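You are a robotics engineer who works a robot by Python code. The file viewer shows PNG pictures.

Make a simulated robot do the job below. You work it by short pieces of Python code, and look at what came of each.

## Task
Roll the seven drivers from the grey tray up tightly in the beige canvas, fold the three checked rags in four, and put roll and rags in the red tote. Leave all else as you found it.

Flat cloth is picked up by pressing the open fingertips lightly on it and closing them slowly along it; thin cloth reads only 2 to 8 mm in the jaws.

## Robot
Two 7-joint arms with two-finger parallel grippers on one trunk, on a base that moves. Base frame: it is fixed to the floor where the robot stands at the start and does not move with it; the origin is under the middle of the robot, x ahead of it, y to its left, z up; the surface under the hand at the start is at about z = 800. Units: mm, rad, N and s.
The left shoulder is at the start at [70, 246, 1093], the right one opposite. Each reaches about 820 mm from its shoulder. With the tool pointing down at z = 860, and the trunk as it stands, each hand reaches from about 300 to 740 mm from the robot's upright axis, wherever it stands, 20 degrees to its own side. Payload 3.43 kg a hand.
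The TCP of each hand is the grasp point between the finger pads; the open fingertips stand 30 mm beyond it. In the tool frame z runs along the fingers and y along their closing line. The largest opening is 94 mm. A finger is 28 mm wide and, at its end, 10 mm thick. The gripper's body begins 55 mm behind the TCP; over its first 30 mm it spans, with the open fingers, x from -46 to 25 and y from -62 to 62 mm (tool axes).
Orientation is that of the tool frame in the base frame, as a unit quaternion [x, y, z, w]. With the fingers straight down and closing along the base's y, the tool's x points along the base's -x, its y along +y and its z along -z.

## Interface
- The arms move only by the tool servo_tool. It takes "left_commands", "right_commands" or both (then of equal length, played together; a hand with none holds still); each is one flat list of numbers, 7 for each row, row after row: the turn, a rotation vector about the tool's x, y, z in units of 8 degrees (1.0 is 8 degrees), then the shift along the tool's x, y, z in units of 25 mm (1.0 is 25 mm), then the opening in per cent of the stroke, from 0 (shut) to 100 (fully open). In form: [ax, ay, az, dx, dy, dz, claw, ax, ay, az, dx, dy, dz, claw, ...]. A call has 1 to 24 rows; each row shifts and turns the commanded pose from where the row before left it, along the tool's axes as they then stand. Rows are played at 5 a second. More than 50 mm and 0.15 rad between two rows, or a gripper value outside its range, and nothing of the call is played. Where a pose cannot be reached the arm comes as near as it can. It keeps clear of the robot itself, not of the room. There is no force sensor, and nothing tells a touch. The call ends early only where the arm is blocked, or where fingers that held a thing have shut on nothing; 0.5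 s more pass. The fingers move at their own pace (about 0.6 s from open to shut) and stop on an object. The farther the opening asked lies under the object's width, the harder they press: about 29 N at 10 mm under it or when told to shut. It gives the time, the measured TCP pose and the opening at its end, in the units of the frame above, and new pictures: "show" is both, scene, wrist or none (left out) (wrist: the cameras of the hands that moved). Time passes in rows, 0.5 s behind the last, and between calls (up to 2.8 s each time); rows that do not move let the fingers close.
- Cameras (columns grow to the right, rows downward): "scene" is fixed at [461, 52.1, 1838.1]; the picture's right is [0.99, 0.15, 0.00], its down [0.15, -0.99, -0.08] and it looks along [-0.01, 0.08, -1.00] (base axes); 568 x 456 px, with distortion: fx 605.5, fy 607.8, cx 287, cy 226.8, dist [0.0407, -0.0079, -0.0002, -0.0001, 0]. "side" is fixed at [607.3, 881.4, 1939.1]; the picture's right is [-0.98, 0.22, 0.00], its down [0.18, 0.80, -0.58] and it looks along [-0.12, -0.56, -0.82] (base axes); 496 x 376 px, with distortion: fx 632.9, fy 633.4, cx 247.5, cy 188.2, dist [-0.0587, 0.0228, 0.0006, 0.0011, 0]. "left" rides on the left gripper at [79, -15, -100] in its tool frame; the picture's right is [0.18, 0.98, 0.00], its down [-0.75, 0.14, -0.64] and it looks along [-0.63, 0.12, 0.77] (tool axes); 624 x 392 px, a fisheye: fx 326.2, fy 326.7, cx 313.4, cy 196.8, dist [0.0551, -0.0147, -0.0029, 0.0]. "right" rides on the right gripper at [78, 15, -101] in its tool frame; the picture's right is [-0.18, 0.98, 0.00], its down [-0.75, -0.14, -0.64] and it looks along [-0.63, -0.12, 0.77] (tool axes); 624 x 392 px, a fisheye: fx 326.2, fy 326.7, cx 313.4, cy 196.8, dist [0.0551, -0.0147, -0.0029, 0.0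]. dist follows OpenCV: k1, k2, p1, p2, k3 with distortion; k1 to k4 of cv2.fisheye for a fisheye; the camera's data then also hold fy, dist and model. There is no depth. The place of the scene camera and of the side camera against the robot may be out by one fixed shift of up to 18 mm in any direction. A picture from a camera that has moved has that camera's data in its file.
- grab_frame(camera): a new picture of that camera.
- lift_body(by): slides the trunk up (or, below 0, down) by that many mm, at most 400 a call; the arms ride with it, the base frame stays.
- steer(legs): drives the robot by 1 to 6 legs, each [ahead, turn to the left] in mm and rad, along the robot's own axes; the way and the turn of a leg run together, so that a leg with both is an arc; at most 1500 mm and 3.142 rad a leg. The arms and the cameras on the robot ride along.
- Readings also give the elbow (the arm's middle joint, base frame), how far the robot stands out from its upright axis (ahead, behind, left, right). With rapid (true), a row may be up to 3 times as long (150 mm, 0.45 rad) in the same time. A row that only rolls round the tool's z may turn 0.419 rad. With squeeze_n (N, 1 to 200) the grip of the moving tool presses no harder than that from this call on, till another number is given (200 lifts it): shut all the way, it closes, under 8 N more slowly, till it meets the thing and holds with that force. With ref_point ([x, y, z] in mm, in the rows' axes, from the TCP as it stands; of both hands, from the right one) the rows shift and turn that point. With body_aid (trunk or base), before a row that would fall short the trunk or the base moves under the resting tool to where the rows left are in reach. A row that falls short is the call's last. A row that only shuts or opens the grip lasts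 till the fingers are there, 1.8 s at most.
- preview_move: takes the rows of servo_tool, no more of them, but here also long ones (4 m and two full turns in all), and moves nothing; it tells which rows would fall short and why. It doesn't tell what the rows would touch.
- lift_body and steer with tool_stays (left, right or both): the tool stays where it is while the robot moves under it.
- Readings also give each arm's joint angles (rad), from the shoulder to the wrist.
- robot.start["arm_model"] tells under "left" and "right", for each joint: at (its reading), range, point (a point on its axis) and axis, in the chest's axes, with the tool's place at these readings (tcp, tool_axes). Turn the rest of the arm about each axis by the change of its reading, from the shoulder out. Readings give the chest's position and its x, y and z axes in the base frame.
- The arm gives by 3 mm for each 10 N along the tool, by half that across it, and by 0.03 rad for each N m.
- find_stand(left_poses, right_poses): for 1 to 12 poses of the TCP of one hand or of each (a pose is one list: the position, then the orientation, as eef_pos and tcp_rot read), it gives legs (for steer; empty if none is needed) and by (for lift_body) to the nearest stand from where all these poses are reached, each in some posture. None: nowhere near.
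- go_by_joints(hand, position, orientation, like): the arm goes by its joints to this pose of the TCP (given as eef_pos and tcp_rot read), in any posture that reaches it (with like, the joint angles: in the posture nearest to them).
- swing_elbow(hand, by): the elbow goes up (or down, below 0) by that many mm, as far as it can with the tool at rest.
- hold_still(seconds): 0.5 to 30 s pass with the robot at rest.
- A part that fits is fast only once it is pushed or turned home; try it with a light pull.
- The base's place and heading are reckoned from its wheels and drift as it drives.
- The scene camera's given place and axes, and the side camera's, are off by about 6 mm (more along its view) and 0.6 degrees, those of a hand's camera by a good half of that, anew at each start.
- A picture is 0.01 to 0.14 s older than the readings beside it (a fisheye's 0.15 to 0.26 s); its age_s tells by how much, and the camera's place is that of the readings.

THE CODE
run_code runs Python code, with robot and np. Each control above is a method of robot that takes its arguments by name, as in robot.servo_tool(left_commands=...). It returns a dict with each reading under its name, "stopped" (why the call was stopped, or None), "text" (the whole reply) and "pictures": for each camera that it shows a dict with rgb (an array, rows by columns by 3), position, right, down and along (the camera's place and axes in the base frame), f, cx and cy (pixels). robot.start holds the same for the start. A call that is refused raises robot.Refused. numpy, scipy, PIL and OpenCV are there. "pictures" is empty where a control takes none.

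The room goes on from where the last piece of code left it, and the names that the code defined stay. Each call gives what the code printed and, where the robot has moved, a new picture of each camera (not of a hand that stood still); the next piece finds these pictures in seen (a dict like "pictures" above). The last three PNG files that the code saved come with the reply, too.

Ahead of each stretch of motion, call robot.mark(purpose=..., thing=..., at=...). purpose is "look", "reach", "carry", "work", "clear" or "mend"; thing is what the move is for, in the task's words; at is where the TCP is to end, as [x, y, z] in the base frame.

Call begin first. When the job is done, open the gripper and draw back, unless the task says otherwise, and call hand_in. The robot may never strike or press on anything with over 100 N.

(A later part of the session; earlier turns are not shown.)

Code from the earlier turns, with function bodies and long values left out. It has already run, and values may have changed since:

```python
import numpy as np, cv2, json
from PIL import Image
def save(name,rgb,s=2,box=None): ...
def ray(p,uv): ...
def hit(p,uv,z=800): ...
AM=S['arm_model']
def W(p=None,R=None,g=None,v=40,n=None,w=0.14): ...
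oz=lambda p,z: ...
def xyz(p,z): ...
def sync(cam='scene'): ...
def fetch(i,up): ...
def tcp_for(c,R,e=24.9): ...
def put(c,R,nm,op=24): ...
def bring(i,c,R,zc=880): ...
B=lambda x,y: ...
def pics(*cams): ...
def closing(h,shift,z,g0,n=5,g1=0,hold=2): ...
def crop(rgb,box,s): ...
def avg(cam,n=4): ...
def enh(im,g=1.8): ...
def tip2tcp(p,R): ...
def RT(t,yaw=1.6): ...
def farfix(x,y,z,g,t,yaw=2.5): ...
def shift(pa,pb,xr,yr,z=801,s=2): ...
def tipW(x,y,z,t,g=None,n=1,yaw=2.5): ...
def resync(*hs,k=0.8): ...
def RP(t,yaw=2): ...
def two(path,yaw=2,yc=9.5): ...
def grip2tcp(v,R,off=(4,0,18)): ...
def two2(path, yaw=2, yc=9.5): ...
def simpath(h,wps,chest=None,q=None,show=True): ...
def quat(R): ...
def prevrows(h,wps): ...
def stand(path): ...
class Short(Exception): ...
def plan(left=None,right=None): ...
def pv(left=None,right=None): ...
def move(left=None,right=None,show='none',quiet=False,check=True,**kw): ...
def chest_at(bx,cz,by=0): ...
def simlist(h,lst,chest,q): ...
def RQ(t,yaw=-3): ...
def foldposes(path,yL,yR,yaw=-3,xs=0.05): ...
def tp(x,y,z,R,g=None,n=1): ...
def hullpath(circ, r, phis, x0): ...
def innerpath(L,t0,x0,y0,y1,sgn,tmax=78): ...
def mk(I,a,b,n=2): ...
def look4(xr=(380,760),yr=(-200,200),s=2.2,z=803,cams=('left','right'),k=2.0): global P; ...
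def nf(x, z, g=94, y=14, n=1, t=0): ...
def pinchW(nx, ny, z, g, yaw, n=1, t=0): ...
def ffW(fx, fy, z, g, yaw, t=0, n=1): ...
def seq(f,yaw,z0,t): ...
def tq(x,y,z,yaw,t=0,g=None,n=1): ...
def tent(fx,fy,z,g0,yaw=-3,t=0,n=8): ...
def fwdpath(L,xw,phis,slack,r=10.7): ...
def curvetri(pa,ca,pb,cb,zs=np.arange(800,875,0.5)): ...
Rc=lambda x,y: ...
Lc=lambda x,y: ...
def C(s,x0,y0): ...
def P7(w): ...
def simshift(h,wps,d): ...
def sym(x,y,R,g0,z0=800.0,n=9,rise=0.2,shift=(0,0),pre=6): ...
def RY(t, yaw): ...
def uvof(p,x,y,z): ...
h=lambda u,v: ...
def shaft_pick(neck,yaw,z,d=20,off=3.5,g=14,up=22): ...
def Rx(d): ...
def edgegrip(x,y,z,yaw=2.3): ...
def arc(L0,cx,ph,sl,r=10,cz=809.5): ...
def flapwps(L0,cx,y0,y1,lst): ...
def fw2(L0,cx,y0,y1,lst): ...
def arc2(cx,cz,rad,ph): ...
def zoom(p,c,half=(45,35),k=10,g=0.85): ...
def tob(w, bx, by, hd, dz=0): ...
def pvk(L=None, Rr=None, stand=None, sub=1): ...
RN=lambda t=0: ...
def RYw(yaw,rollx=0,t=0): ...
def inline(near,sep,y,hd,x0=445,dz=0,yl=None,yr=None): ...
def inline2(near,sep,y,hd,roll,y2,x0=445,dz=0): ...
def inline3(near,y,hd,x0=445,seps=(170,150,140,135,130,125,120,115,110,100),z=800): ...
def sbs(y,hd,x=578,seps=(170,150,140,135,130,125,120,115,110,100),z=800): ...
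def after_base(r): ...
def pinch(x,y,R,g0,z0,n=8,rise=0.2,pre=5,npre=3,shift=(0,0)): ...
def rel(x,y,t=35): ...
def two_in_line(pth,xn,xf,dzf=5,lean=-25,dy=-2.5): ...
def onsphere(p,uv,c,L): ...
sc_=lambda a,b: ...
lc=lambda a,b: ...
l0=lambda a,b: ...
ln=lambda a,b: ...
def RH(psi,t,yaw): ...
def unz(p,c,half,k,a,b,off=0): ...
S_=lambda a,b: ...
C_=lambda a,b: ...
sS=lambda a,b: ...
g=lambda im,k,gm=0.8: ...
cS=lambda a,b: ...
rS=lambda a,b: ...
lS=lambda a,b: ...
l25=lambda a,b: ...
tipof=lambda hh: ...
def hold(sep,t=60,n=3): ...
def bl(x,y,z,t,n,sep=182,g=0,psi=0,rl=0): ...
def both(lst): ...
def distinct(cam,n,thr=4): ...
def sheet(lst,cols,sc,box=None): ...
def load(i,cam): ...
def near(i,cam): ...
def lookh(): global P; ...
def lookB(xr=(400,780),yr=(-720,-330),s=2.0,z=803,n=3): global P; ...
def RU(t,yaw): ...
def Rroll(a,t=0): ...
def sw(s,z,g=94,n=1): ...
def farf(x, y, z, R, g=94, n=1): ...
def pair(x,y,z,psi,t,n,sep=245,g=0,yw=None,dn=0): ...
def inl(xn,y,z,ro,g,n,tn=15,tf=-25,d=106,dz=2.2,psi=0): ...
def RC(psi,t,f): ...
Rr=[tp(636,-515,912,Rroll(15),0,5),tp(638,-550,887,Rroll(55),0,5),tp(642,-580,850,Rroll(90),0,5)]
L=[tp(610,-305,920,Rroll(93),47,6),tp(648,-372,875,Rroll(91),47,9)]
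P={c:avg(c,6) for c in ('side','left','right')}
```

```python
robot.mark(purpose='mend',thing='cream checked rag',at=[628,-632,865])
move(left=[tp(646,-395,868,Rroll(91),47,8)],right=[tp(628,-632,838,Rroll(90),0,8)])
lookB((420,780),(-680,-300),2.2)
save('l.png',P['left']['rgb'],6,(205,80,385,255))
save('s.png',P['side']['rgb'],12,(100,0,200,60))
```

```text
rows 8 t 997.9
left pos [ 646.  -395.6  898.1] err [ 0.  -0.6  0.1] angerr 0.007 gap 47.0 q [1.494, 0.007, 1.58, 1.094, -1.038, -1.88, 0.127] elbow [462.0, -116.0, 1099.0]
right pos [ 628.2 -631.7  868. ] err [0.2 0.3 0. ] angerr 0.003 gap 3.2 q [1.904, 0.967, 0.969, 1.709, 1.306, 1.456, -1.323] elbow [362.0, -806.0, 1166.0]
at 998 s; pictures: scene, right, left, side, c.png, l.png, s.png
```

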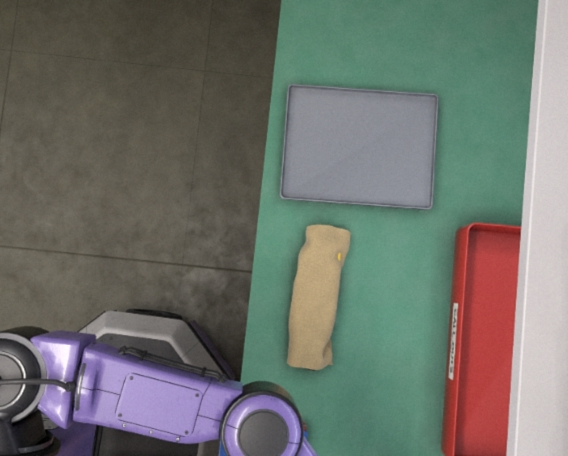

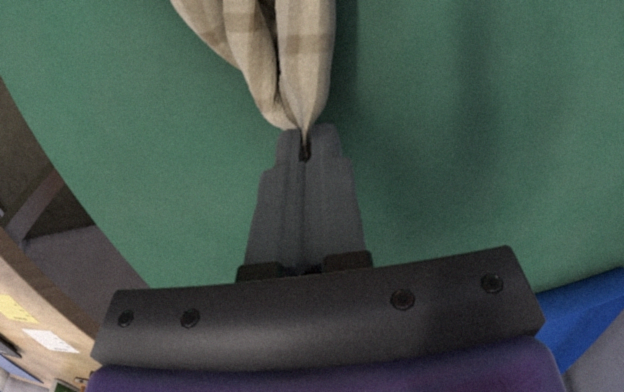

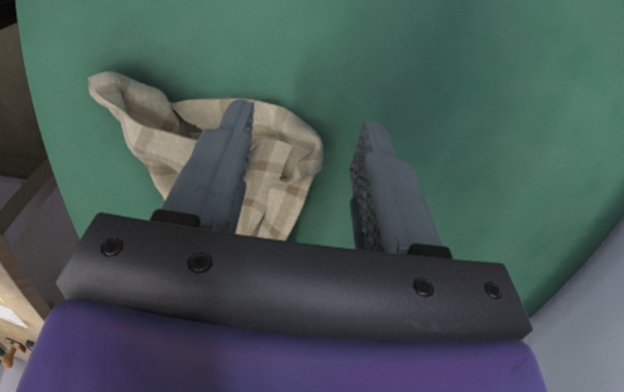

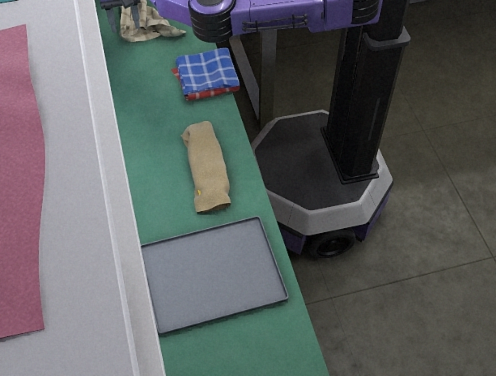

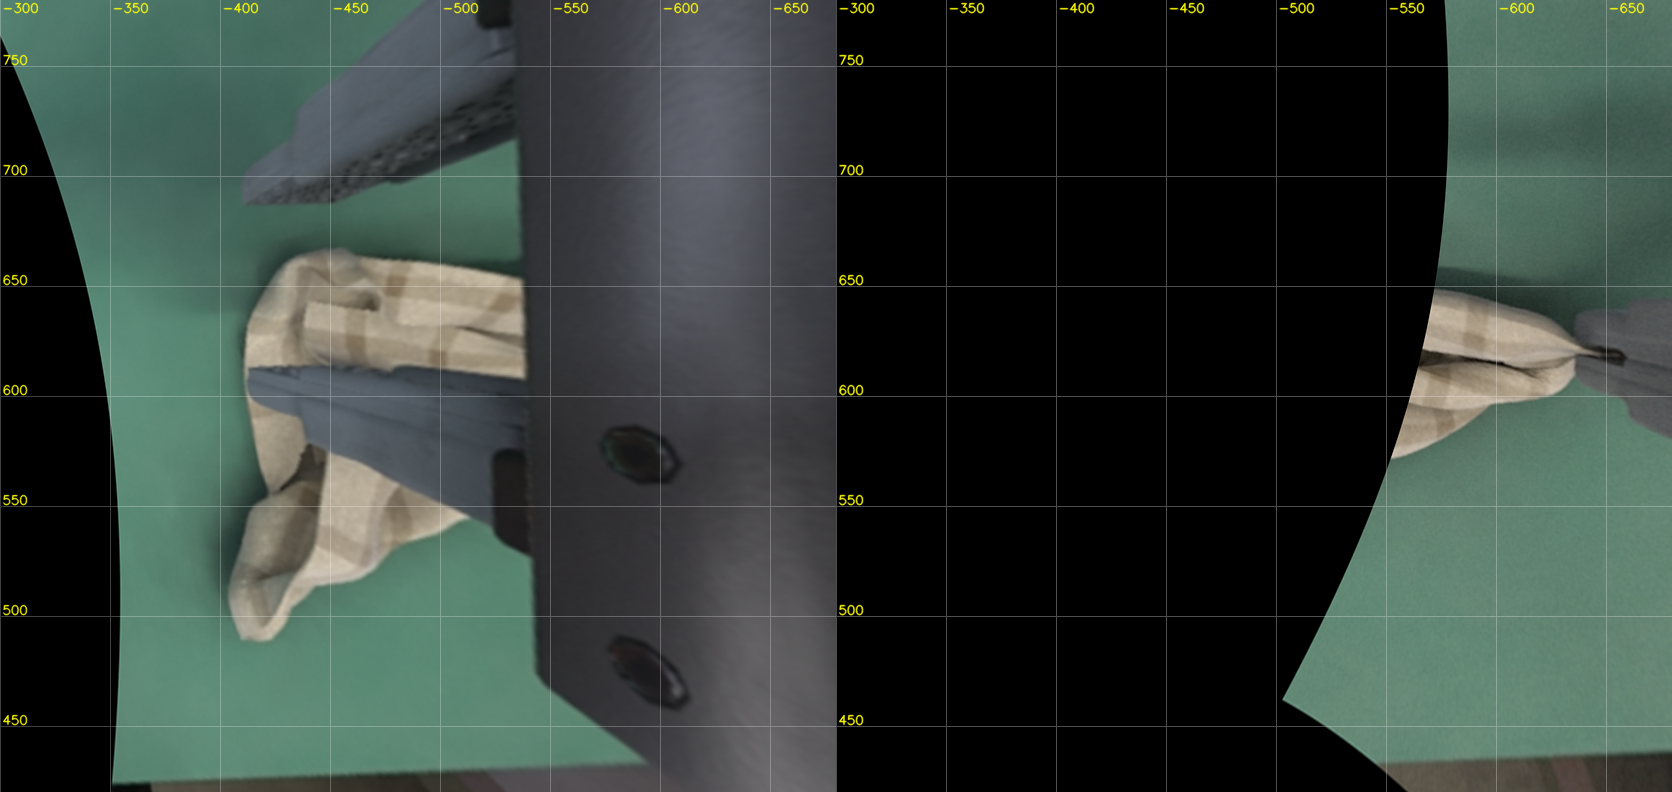

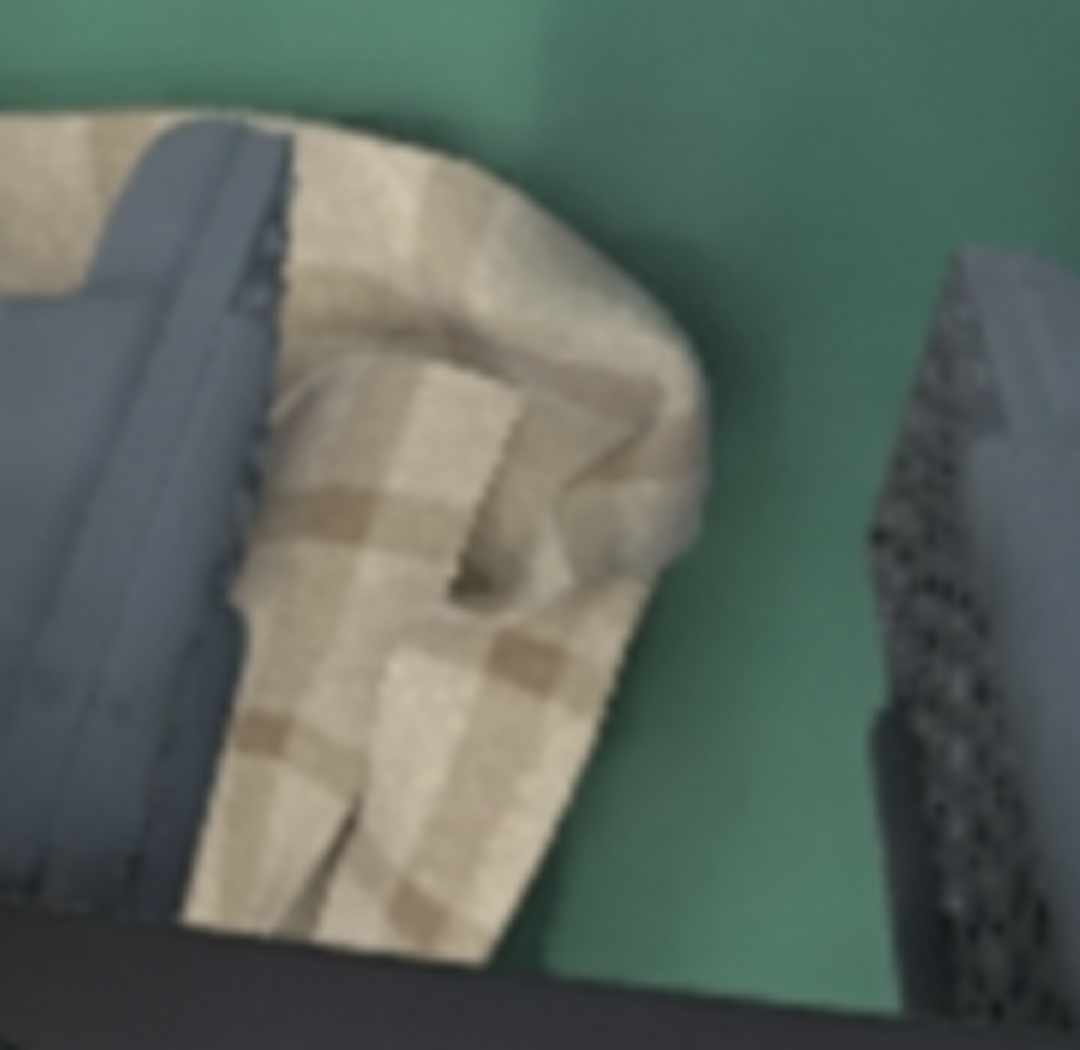

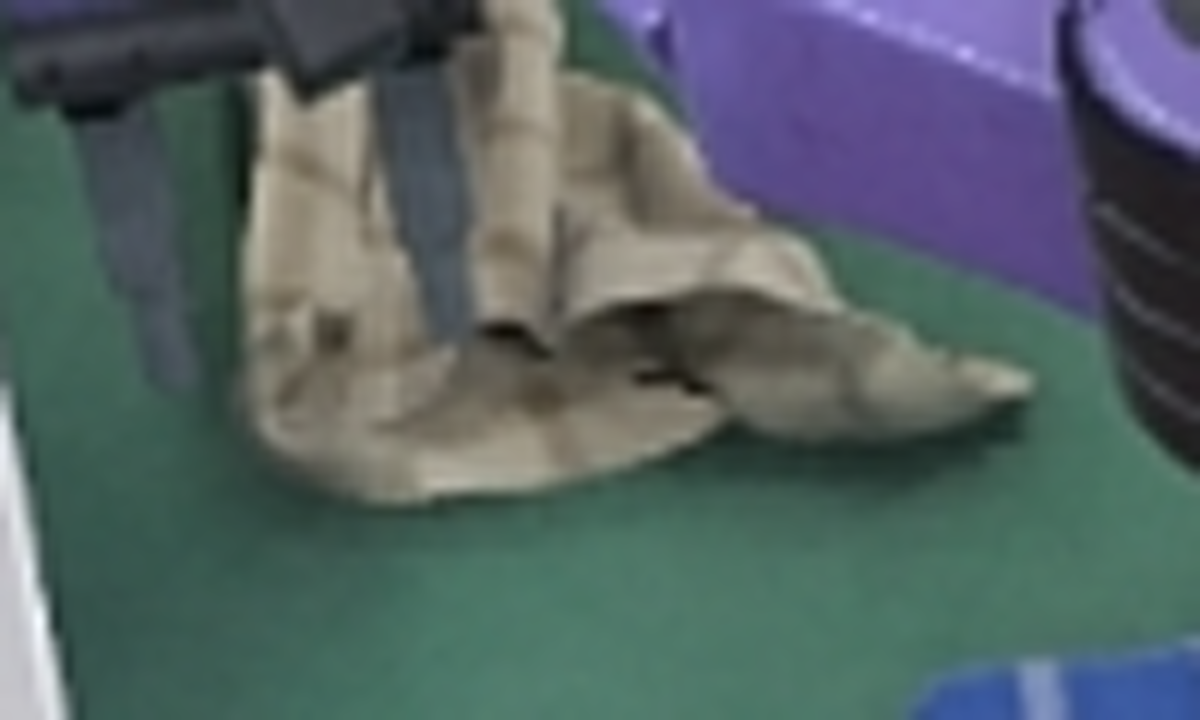

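```python
RV=Rx(-40)@Rroll(90)
Rr=[tp(612,-560,930,Rroll(90,5),0,6),tp(596,-480,1040,Rroll(90,14),0,6),tp(585,-440,1185,Rroll(90,25),0,7)]
L=[tp(615,-310,925,Rx(-18)@Rroll(90),70,7),tp(585,-280,950,RV,94,7),W(n=5)]
simpath('right',Rr);simpath('left',L);print(pv(L,Rr))
```

```text
right [ 609. -560.  960.] err 0.0 0.000 [ 2.08  0.92  1.05  1.89  1.29  1.59 -1.15] elbow [ 361. -797. 1204.] wrist [ 593. -560. 1149.]
right [ 589. -480. 1069.] err 0.0 0.000 [ 2.24  0.77  1.21  1.95  1.32  1.7  -0.98] elbow [ 365. -765. 1254.] wrist [ 543. -480. 1253.]
right [ 572. -440. 1212.] err 0.0 0.000 [ 2.48  0.63  1.33  1.81  1.35  1.87 -1.03] elbow [ 341. -731. 1314.] wrist [ 492. -440. 1384.]
left [ 615. -301.  954.] err 0.0 0.000 [ 1.44  0.55  1.76  1.66 -1.   -1.71  0.03] elbow [ 432.   37. 1093.] wrist [ 615. -242. 1134.]
left [ 585. -261.  973.] err 0.0 0.000 [ 1.21  0.86  1.98  1.89 -0.93 -1.42 -0.25] elbow [ 370.  112. 1059.] wrist [ 585. -139. 1119.]
left [ 585. -261.  973.] err 0.0 0.000 [ 1.21  0.86  1.98  1.89 -0.93 -1.42 -0.25] elbow [ 370.  112. 1059.] wrist [ 585. -139. 1119.]
every row is in reach
at 998 s; pictures: scene, side
```

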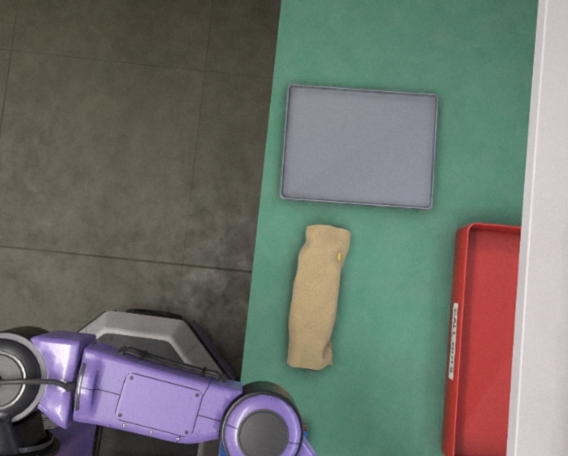

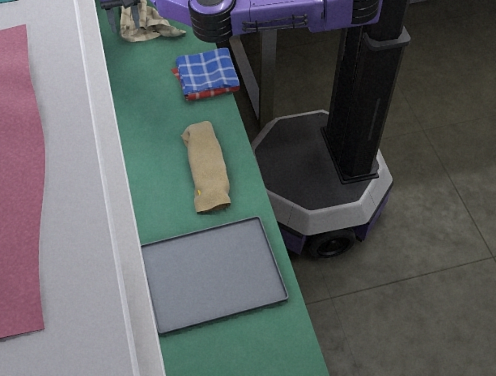

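```python
robot.mark(purpose='mend',thing='cream checked rag',at=[572,-440,1212])
move(left=L,right=Rr)
P={c:avg(c,4) for c in ('side','left','right')}
save('l.png',P['left']['rgb'],2.5);save('r.png',g(P['right']['rgb'],1,0.85),2)
save('s.png',P['side']['rgb'],10,(100,0,220,80))
```

```text
rows 19 t 1002.2
left pos [ 585.1 -260.5  973.7] err [0.1 0.2 0.7] angerr 0.005 gap 94.1 q [1.215, 0.859, 1.983, 1.89, -0.93, -1.424, -0.243] elbow [371.0, 112.0, 1059.0]
right pos [ 571.5 -439.8 1212. ] err [-0.8  0.2 -0.2] angerr 0.002 gap 3.0 q [2.477, 0.639, 1.337, 1.812, 1.347, 1.873, -1.035] elbow [341.0, -731.0, 1313.0]
at 1006 s; pictures: scene, right, left, side, l.png, r.png, s.png
```

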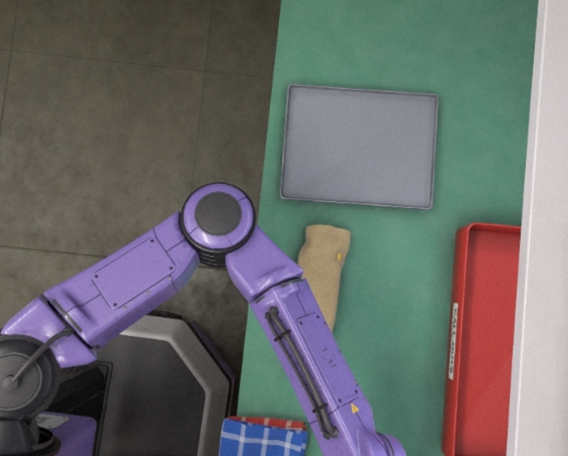

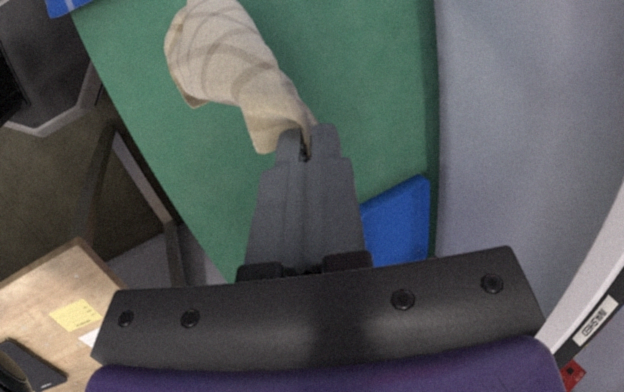

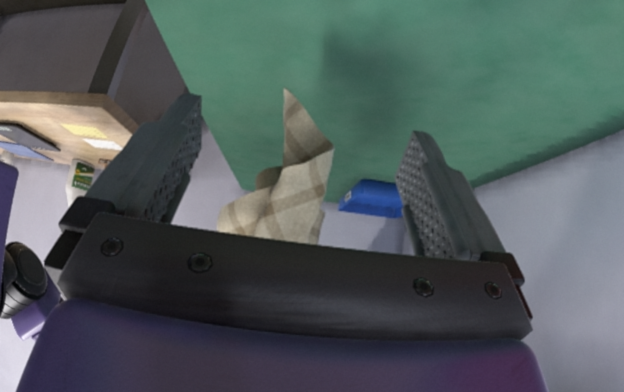

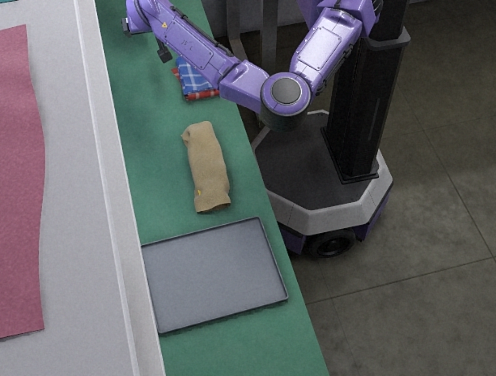

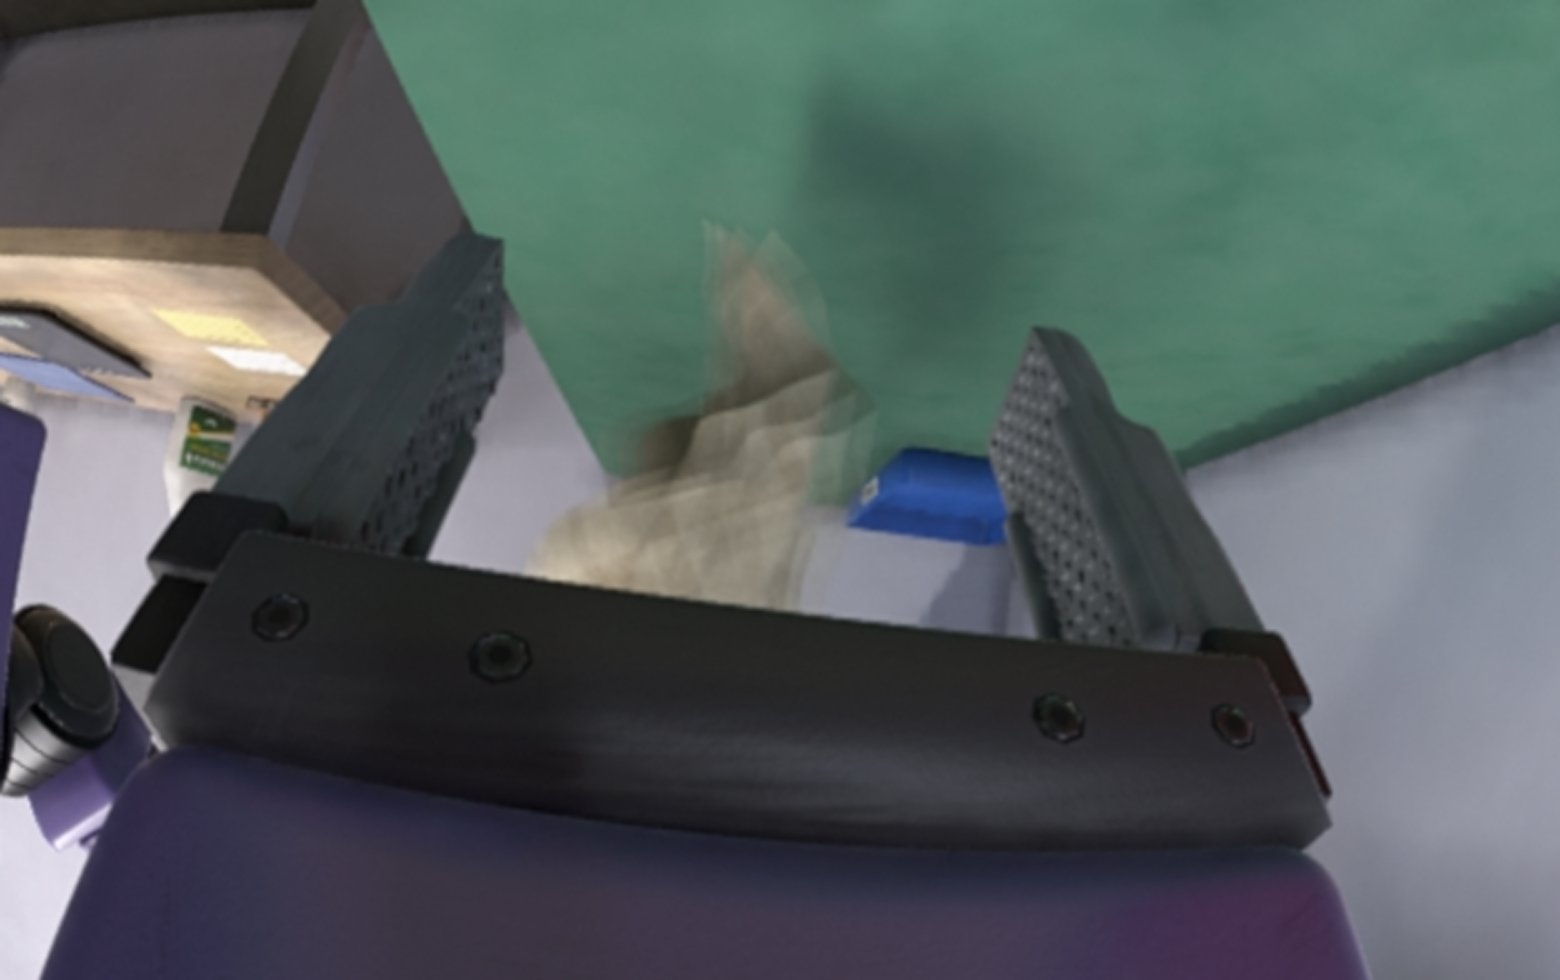

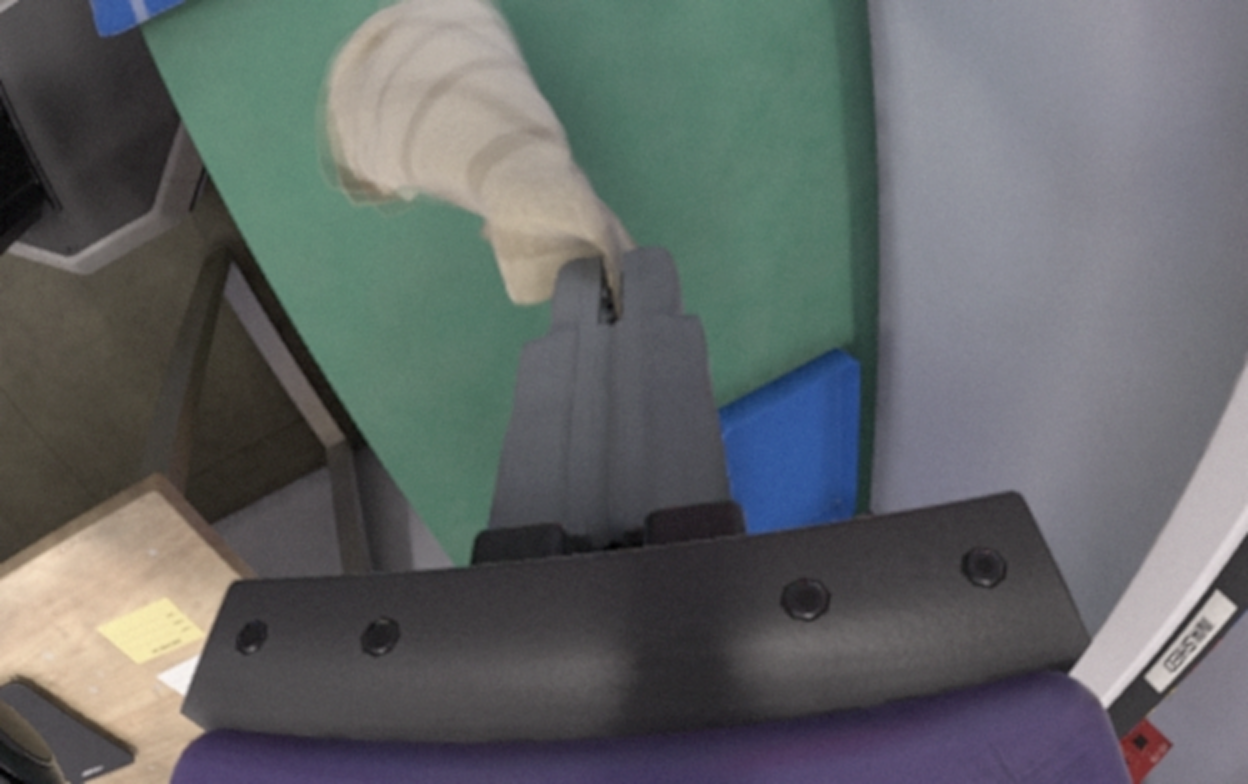

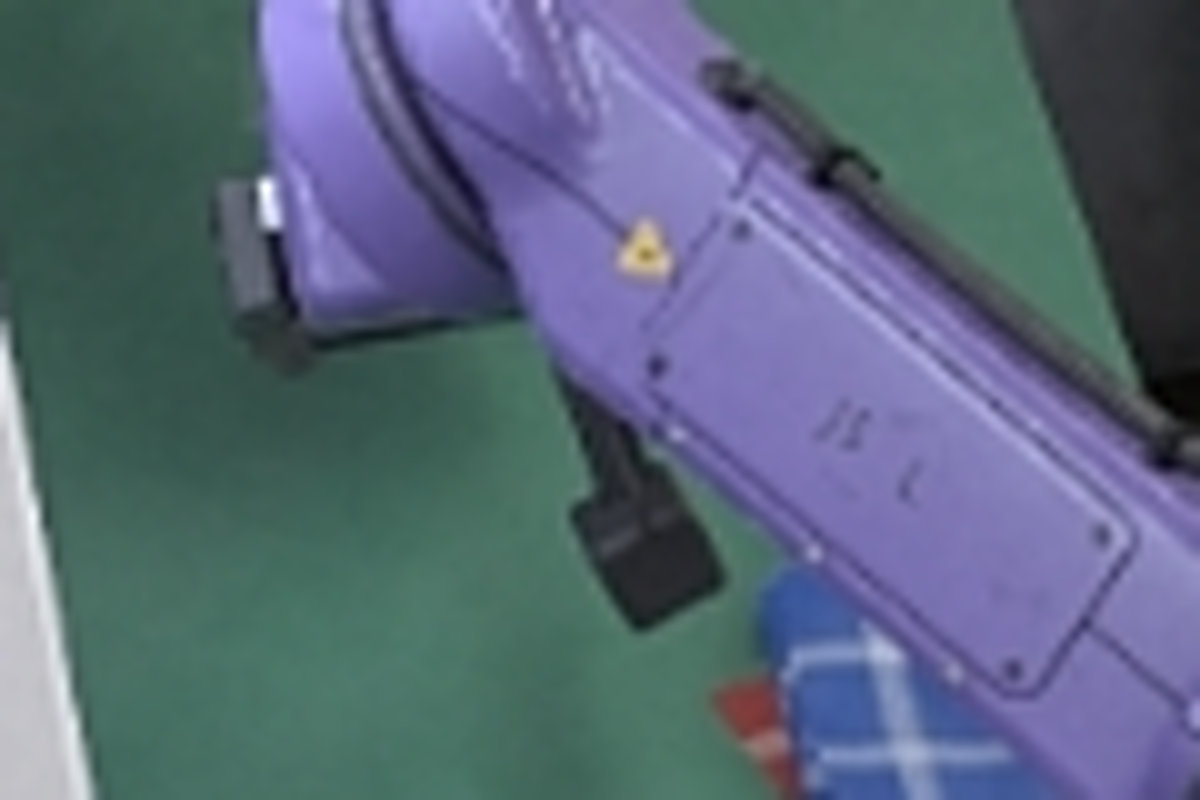

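```python
fs=[robot.grab_frame(camera='left')['pictures']['left'] for _ in range(2)]
fr=robot.grab_frame(camera='right')['pictures']['right']
ims=[np.array(Image.fromarray(f['rgb'][70:260,190:370][::-1,::-1]).resize((900,950),Image.BICUBIC)) for f in fs]
Image.fromarray(np.hstack(ims)).save('l.png')
save('r.png',g(fr['rgb'],1,1.1),6,(140,0,340,180))
print(fs[-1]['position'],fr['position'])
pl=fs[-1]
for uv in [(285,88),(333,148),(218,225)]:
    d=ray(pl,np.array([uv],float))
    print(uv,d)
```

```text
[ 569.5 -136.7  999.6] [ 541.2 -361.9 1309.5]
(285, 88) [[-0.01831856 -0.87732276 -0.47955104]]
(333, 148) [[ 0.15468932 -0.92983856 -0.33387343]]
(218, 225) [[-0.15535897 -0.98614695 -0.05811864]]
at 1009 s; pictures: l.png, r.png
```

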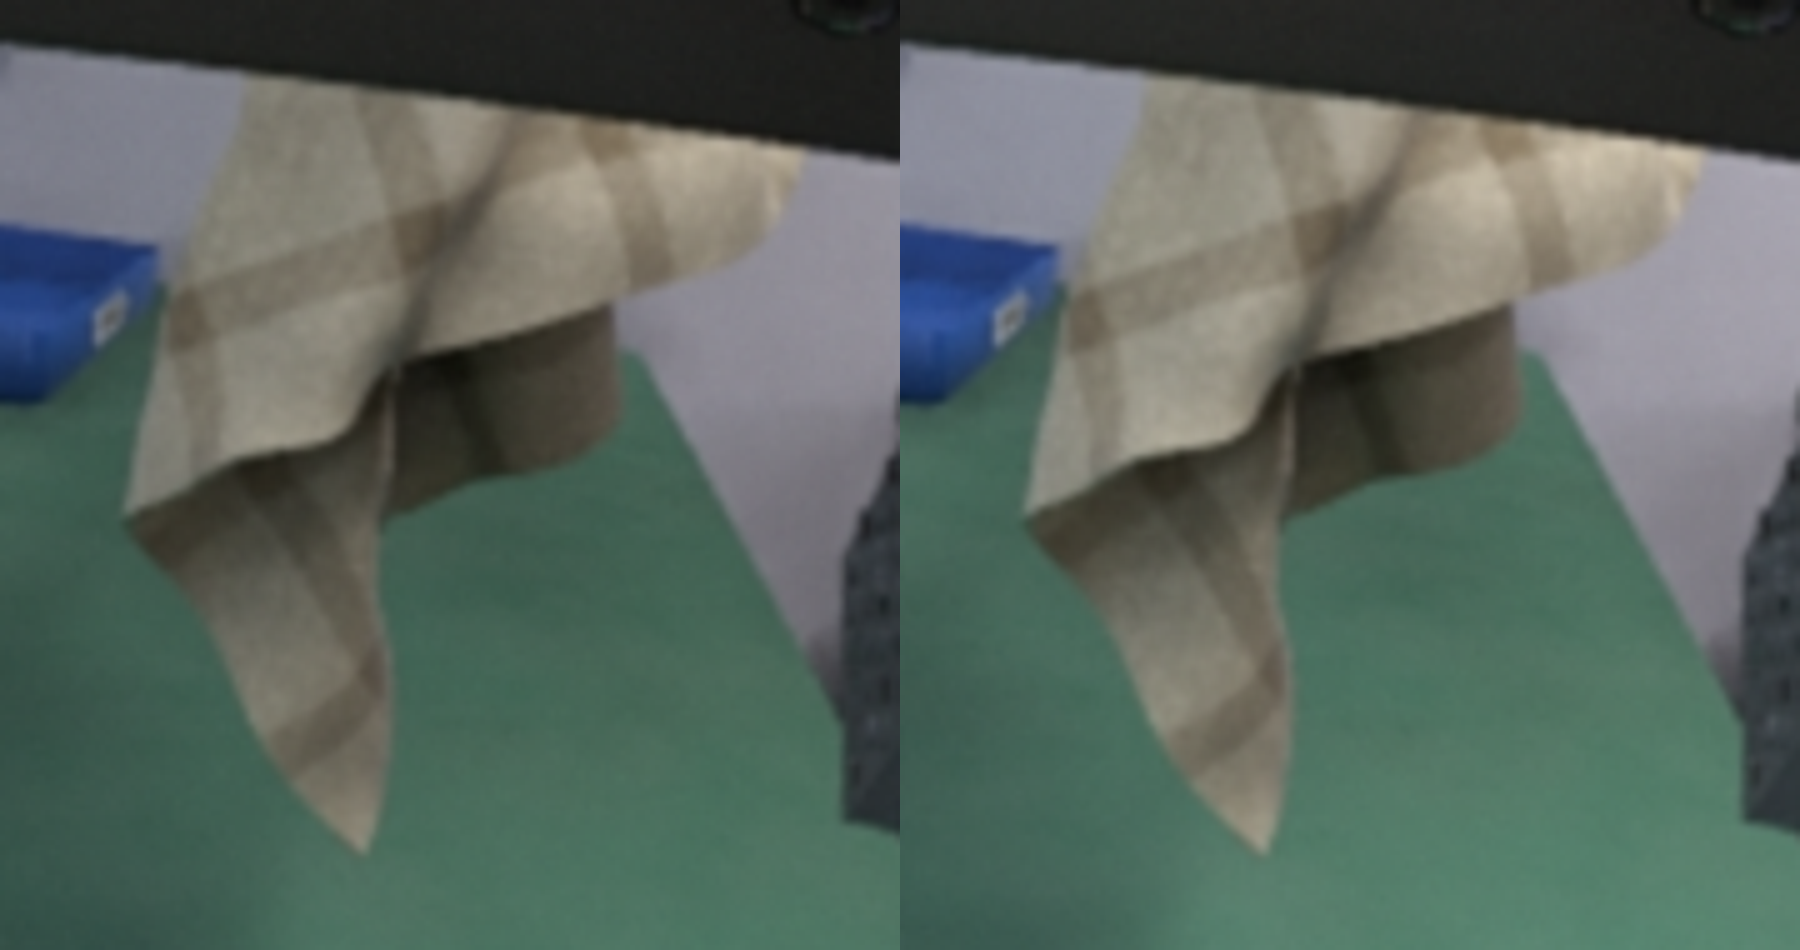

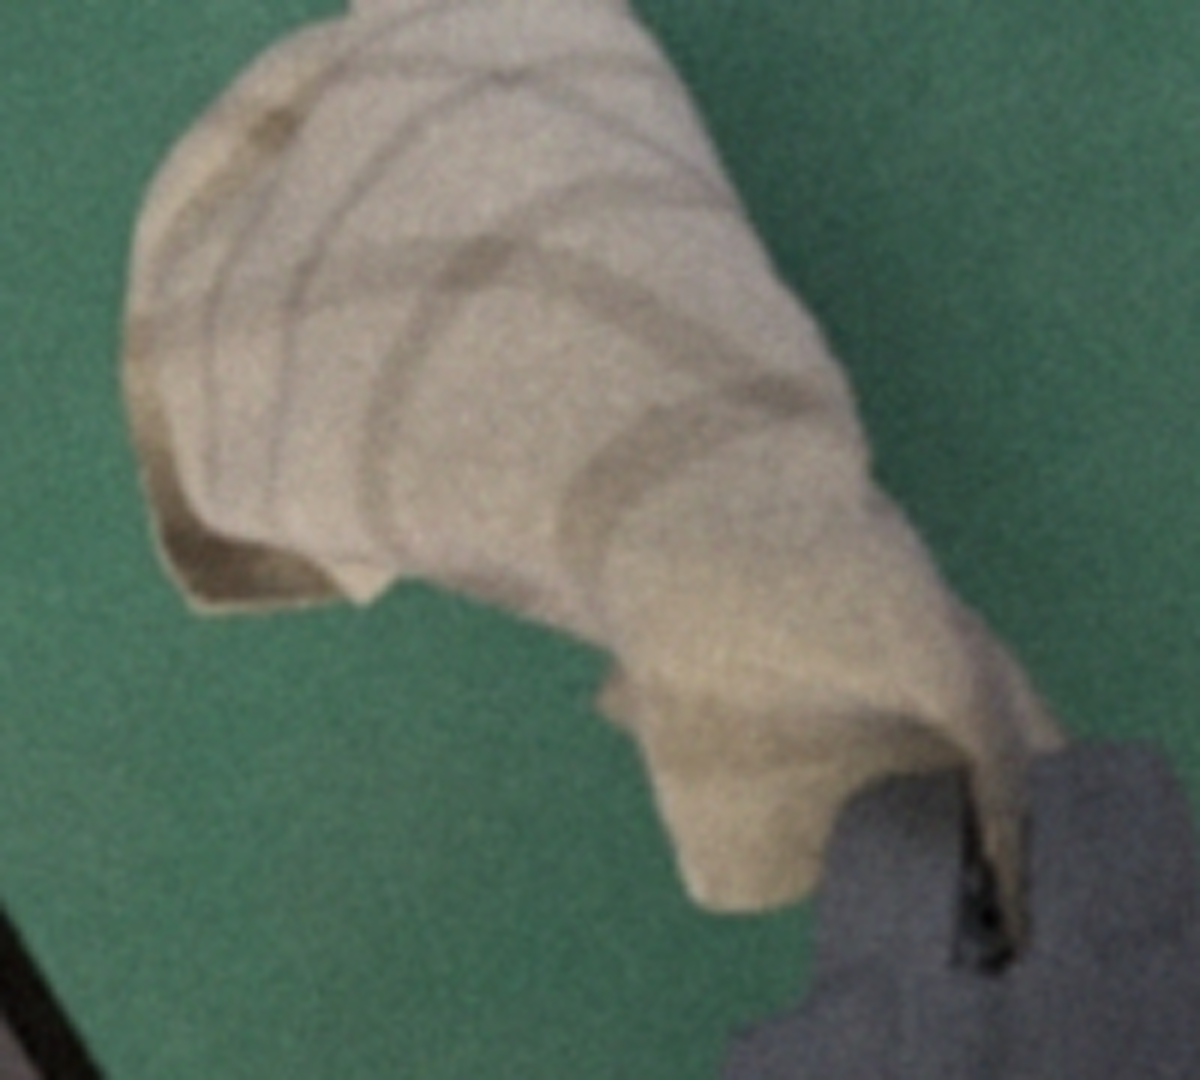

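```python
for nm,uv in dict(c=(173.3,100.8),d=(200,100),e=(160.5,58),f=(240,117),g=(260,151)).items():
    print(nm,[np.round(hit(fr,np.array([uv],float),z)[0]) for z in (900,940,980,1020,1100)])
for uv in [(209,229),(245,190),(344,155),(296,88)]:
    d=ray(pl,np.array([uv],float))[0];o=np.array(pl['position'])
    print(uv,[np.round(o+d*(y-o[1])/d[1]) for y in (-400,-440,-480)])
```

```text
c [np.float64(515.0), np.float64(517.0), np.float64(520.0), np.float64(523.0), np.float64(528.0)]
d [np.float64(546.0), np.float64(546.0), np.float64(545.0), np.float64(545.0), np.float64(544.0)]
e [np.float64(520.0), np.float64(522.0), np.float64(524.0), np.float64(526.0), np.float64(530.0)]
f [np.float64(588.0), np.float64(583.0), np.float64(578.0), np.float64(574.0), np.float64(565.0)]
g [np.float64(599.0), np.float64(593.0), np.float64(588.0), np.float64(582.0), np.float64(571.0)]
(209, 229) [array([ 521., -400.,  988.]), array([ 514., -440.,  987.]), array([ 507., -480.,  985.])]
(245, 190) [array([ 545., -400.,  953.]), array([ 542., -440.,  946.]), array([ 538., -480.,  938.])]
(344, 155) [array([ 624., -400.,  910.]), array([ 632., -440.,  896.]), array([ 640., -480.,  882.])]
(296, 88) [array([ 574., -400.,  854.]), array([ 574., -440.,  832.]), array([ 575., -480.,  810.])]
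at 1009 s; pictures: none, as the robot has not moved
```

```python
for nm,uv in dict(c=(173.3,100.8),d=(200,100),e=(160.5,58),f=(240,117),g=(260,151)).items():
    print(nm,[np.round(hit(fr,np.array([uv],float),z)).tolist() for z in (900,940,980,1020,1100)])
Rr=[tp(580,-450,1170,Rroll(35,20),0,7),tp(575,-460,1160,Rroll(-20,15),0,7)]
L=[tp(575,-285,1000,Rx(-50)@Rroll(90),94,14)]
simpath('right',Rr);simpath('left',L);print(pv(L,Rr))
```

```text
c [[515.0, -475.0, 900.0], [517.0, -464.0, 940.0], [520.0, -453.0, 980.0], [523.0, -442.0, 1020.0], [528.0, -420.0, 1100.0]]
d [[546.0, -487.0, 900.0], [546.0, -475.0, 940.0], [545.0, -463.0, 980.0], [545.0, -451.0, 1020.0], [544.0, -426.0, 1100.0]]
e [[520.0, -420.0, 900.0], [522.0, -414.0, 940.0], [524.0, -408.0, 980.0], [526.0, -403.0, 1020.0], [530.0, -391.0, 1100.0]]
f [[588.0, -530.0, 900.0], [583.0, -513.0, 940.0], [578.0, -497.0, 980.0], [574.0, -480.0, 1020.0], [565.0, -448.0, 1100.0]]
g [[599.0, -590.0, 900.0], [593.0, -567.0, 940.0], [588.0, -545.0, 980.0], [582.0, -523.0, 1020.0], [571.0, -478.0, 1100.0]]
right [ 570. -450. 1198.] err 0.0 0.000 [ 2.41  0.66  1.37  1.8   1.33  1.94 -0.13] elbow [ 349. -738. 1300.] wrist [ 505. -450. 1377.]
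right [ 567. -460. 1189.] err 0.0 0.000 [2.36 0.68 1.4  1.78 1.32 2.03 0.76] elbow [ 357. -742. 1289.] wrist [ 518. -460. 1372.]
left [ 575. -262. 1019.] err 0.0 0.000 [ 1.18  0.92  2.08  1.94 -0.82 -1.34 -0.32] elbow [ 357.  125. 1059.] wrist [ 575. -116. 1141.]
every row is in reach
at 1009 s; pictures: scene, side
```

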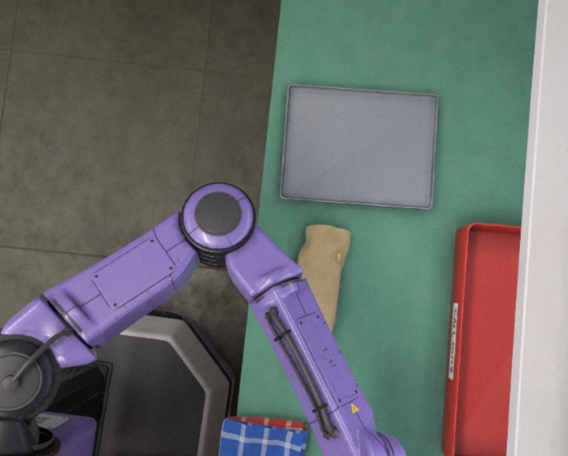

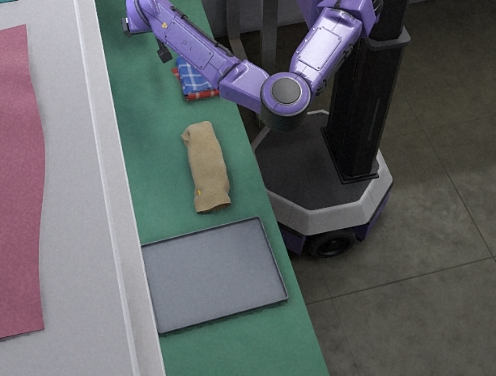

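```python
robot.mark(purpose='mend',thing='cream checked rag',at=[557,-465,1195])
Rr=[tp(575,-452,1176,Rroll(30,21),0,8),tp(565,-465,1166,Rroll(-30,16),0,8)]
L=[tp(565,-285,985,Rx(-48)@Rroll(90),94,16)]
move(left=L,right=Rr)
```

```text
rows 16 t 1012.4
left pos [ 564.2 -263.1 1005.5] err [-0.8 -0.4  0.4] angerr 0.005 gap 94.1 q [1.159, 0.934, 2.072, 1.988, -0.869, -1.328, -0.286] elbow [353.0, 128.0, 1057.0]
right pos [ 556.2 -466.  1194.8] err [-0.5 -1.  -0. ] angerr 0.004 gap 3.0 q [2.384, 0.716, 1.401, 1.824, 1.319, 2.039, 0.942] elbow [348.0, -750.0, 1291.0]
at 1013 s; pictures: scene, right, left, side
```

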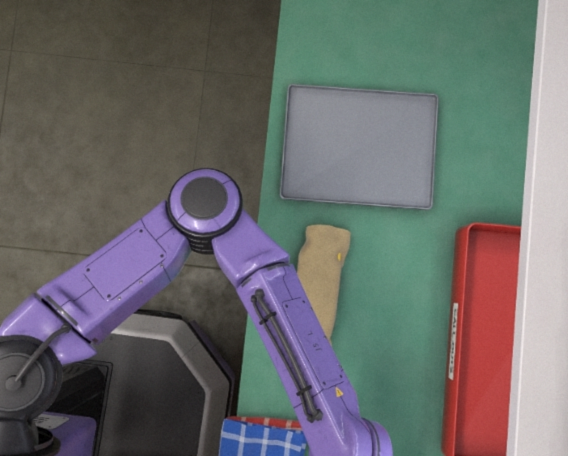

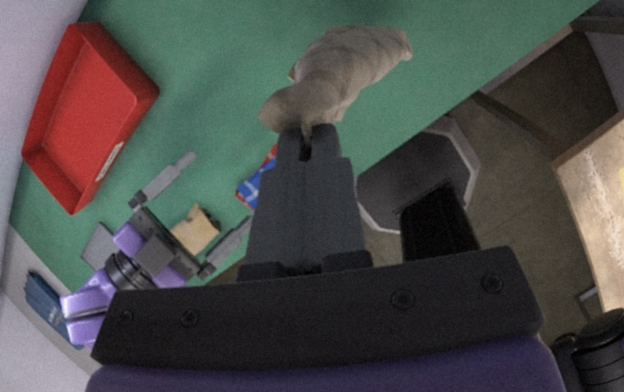

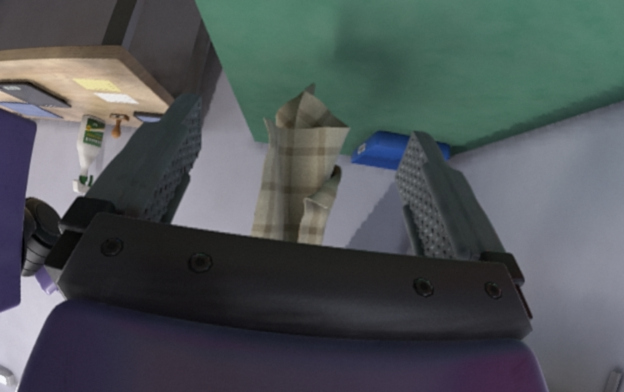

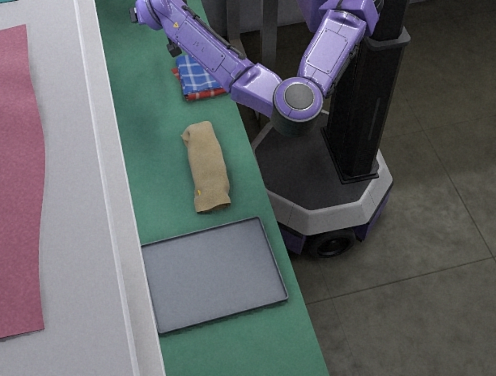

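```python
def snap():
    global pl,fr
    pl=robot.grab_frame(camera='left')['pictures']['left']
    fr=robot.grab_frame(camera='right')['pictures']['right']
snap();snap()
Image.fromarray(pl['rgb'][20:260,170:430][::-1,::-1]).resize((260*5,240*5),Image.BICUBIC).save('l.png')
save('r.png',g(fr['rgb'],1,1.1),4,(160,0,460,240))
print(pl['position'],fr['position'])
```

```text
[ 548.2 -136.7 1013.8] [ 585.4 -516.5 1308.6]
at 1016 s; pictures: l.png, r.png
```

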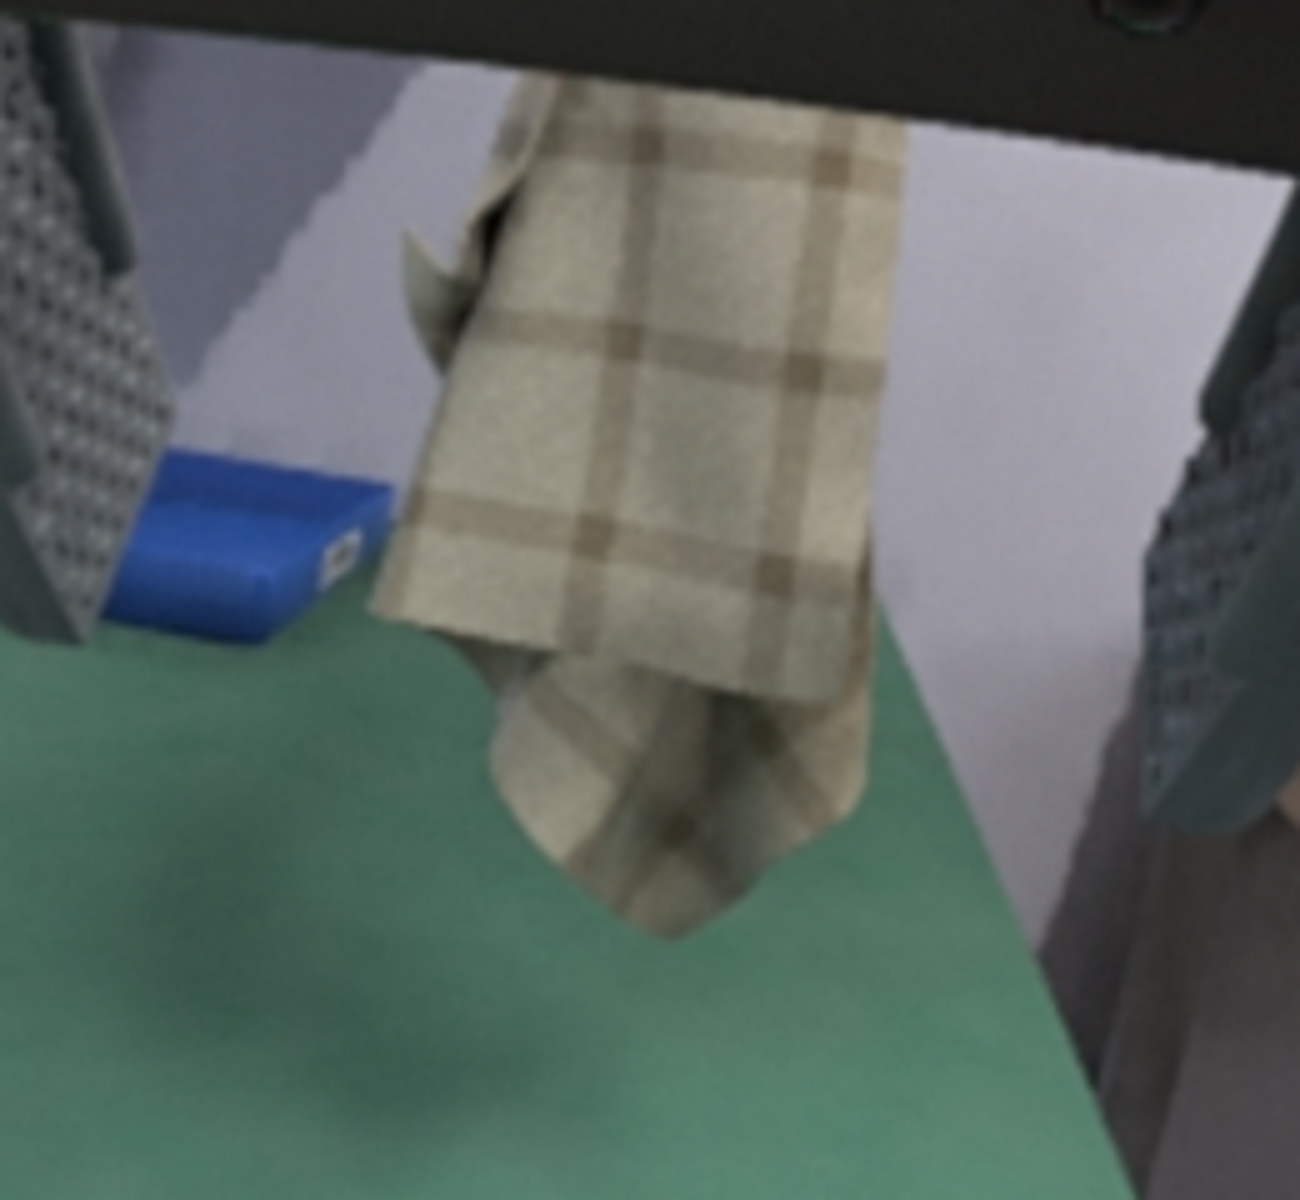

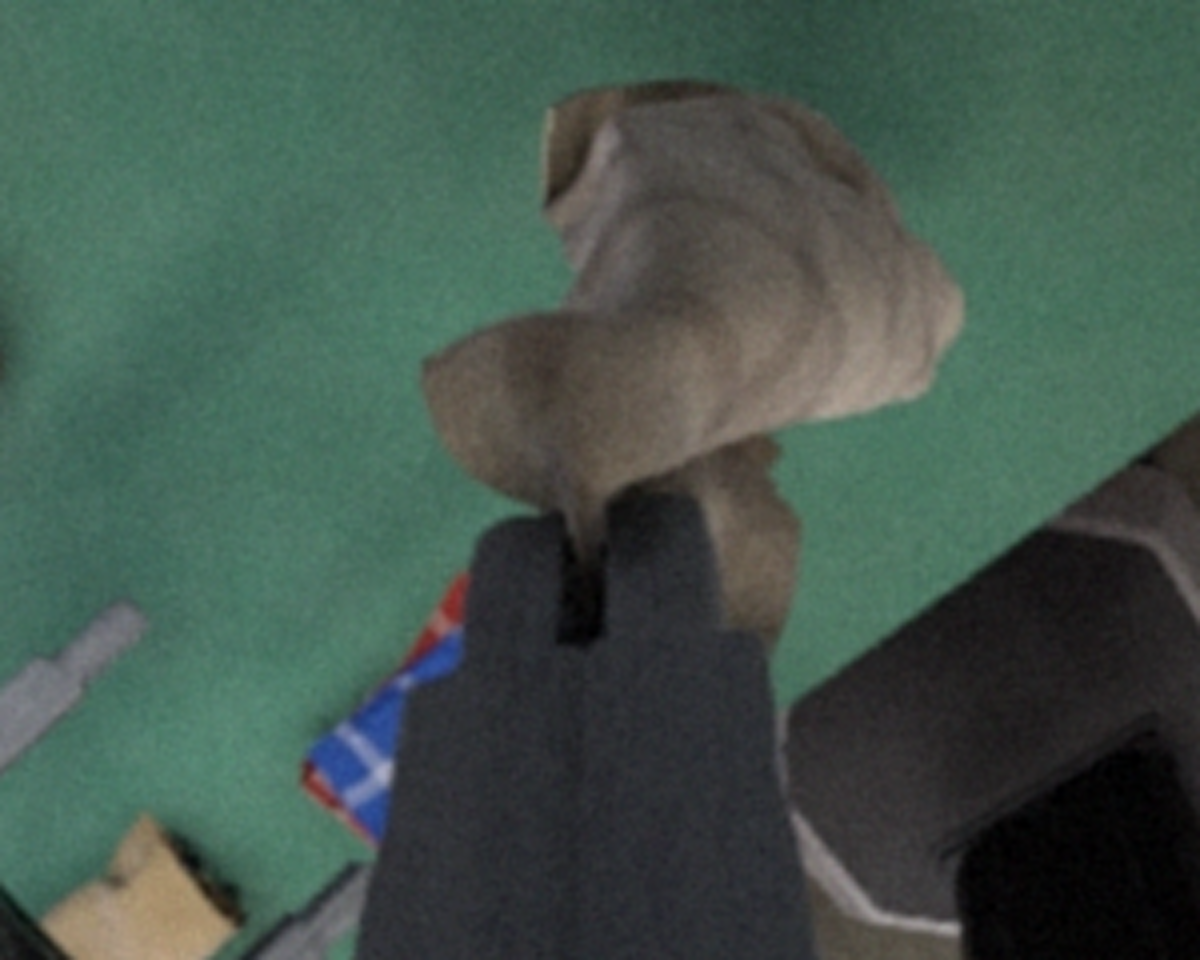

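```python
out=[];outr=[]
for i in range(3):
    snap();snap()
    out.append(np.array(Image.fromarray(pl['rgb'][60:250,230:370][::-1,::-1]).resize((140*4,190*4),Image.BICUBIC)))
    outr.append(np.array(Image.fromarray(g(fr['rgb'],1,1.0)[0:200,240:440]).resize((600,600),Image.BICUBIC)))
Image.fromarray(np.hstack(out)).save('l.png');Image.fromarray(np.hstack(outr)).save('r.png')
```

```text
at 1016 s; pictures: l.png, r.png
```

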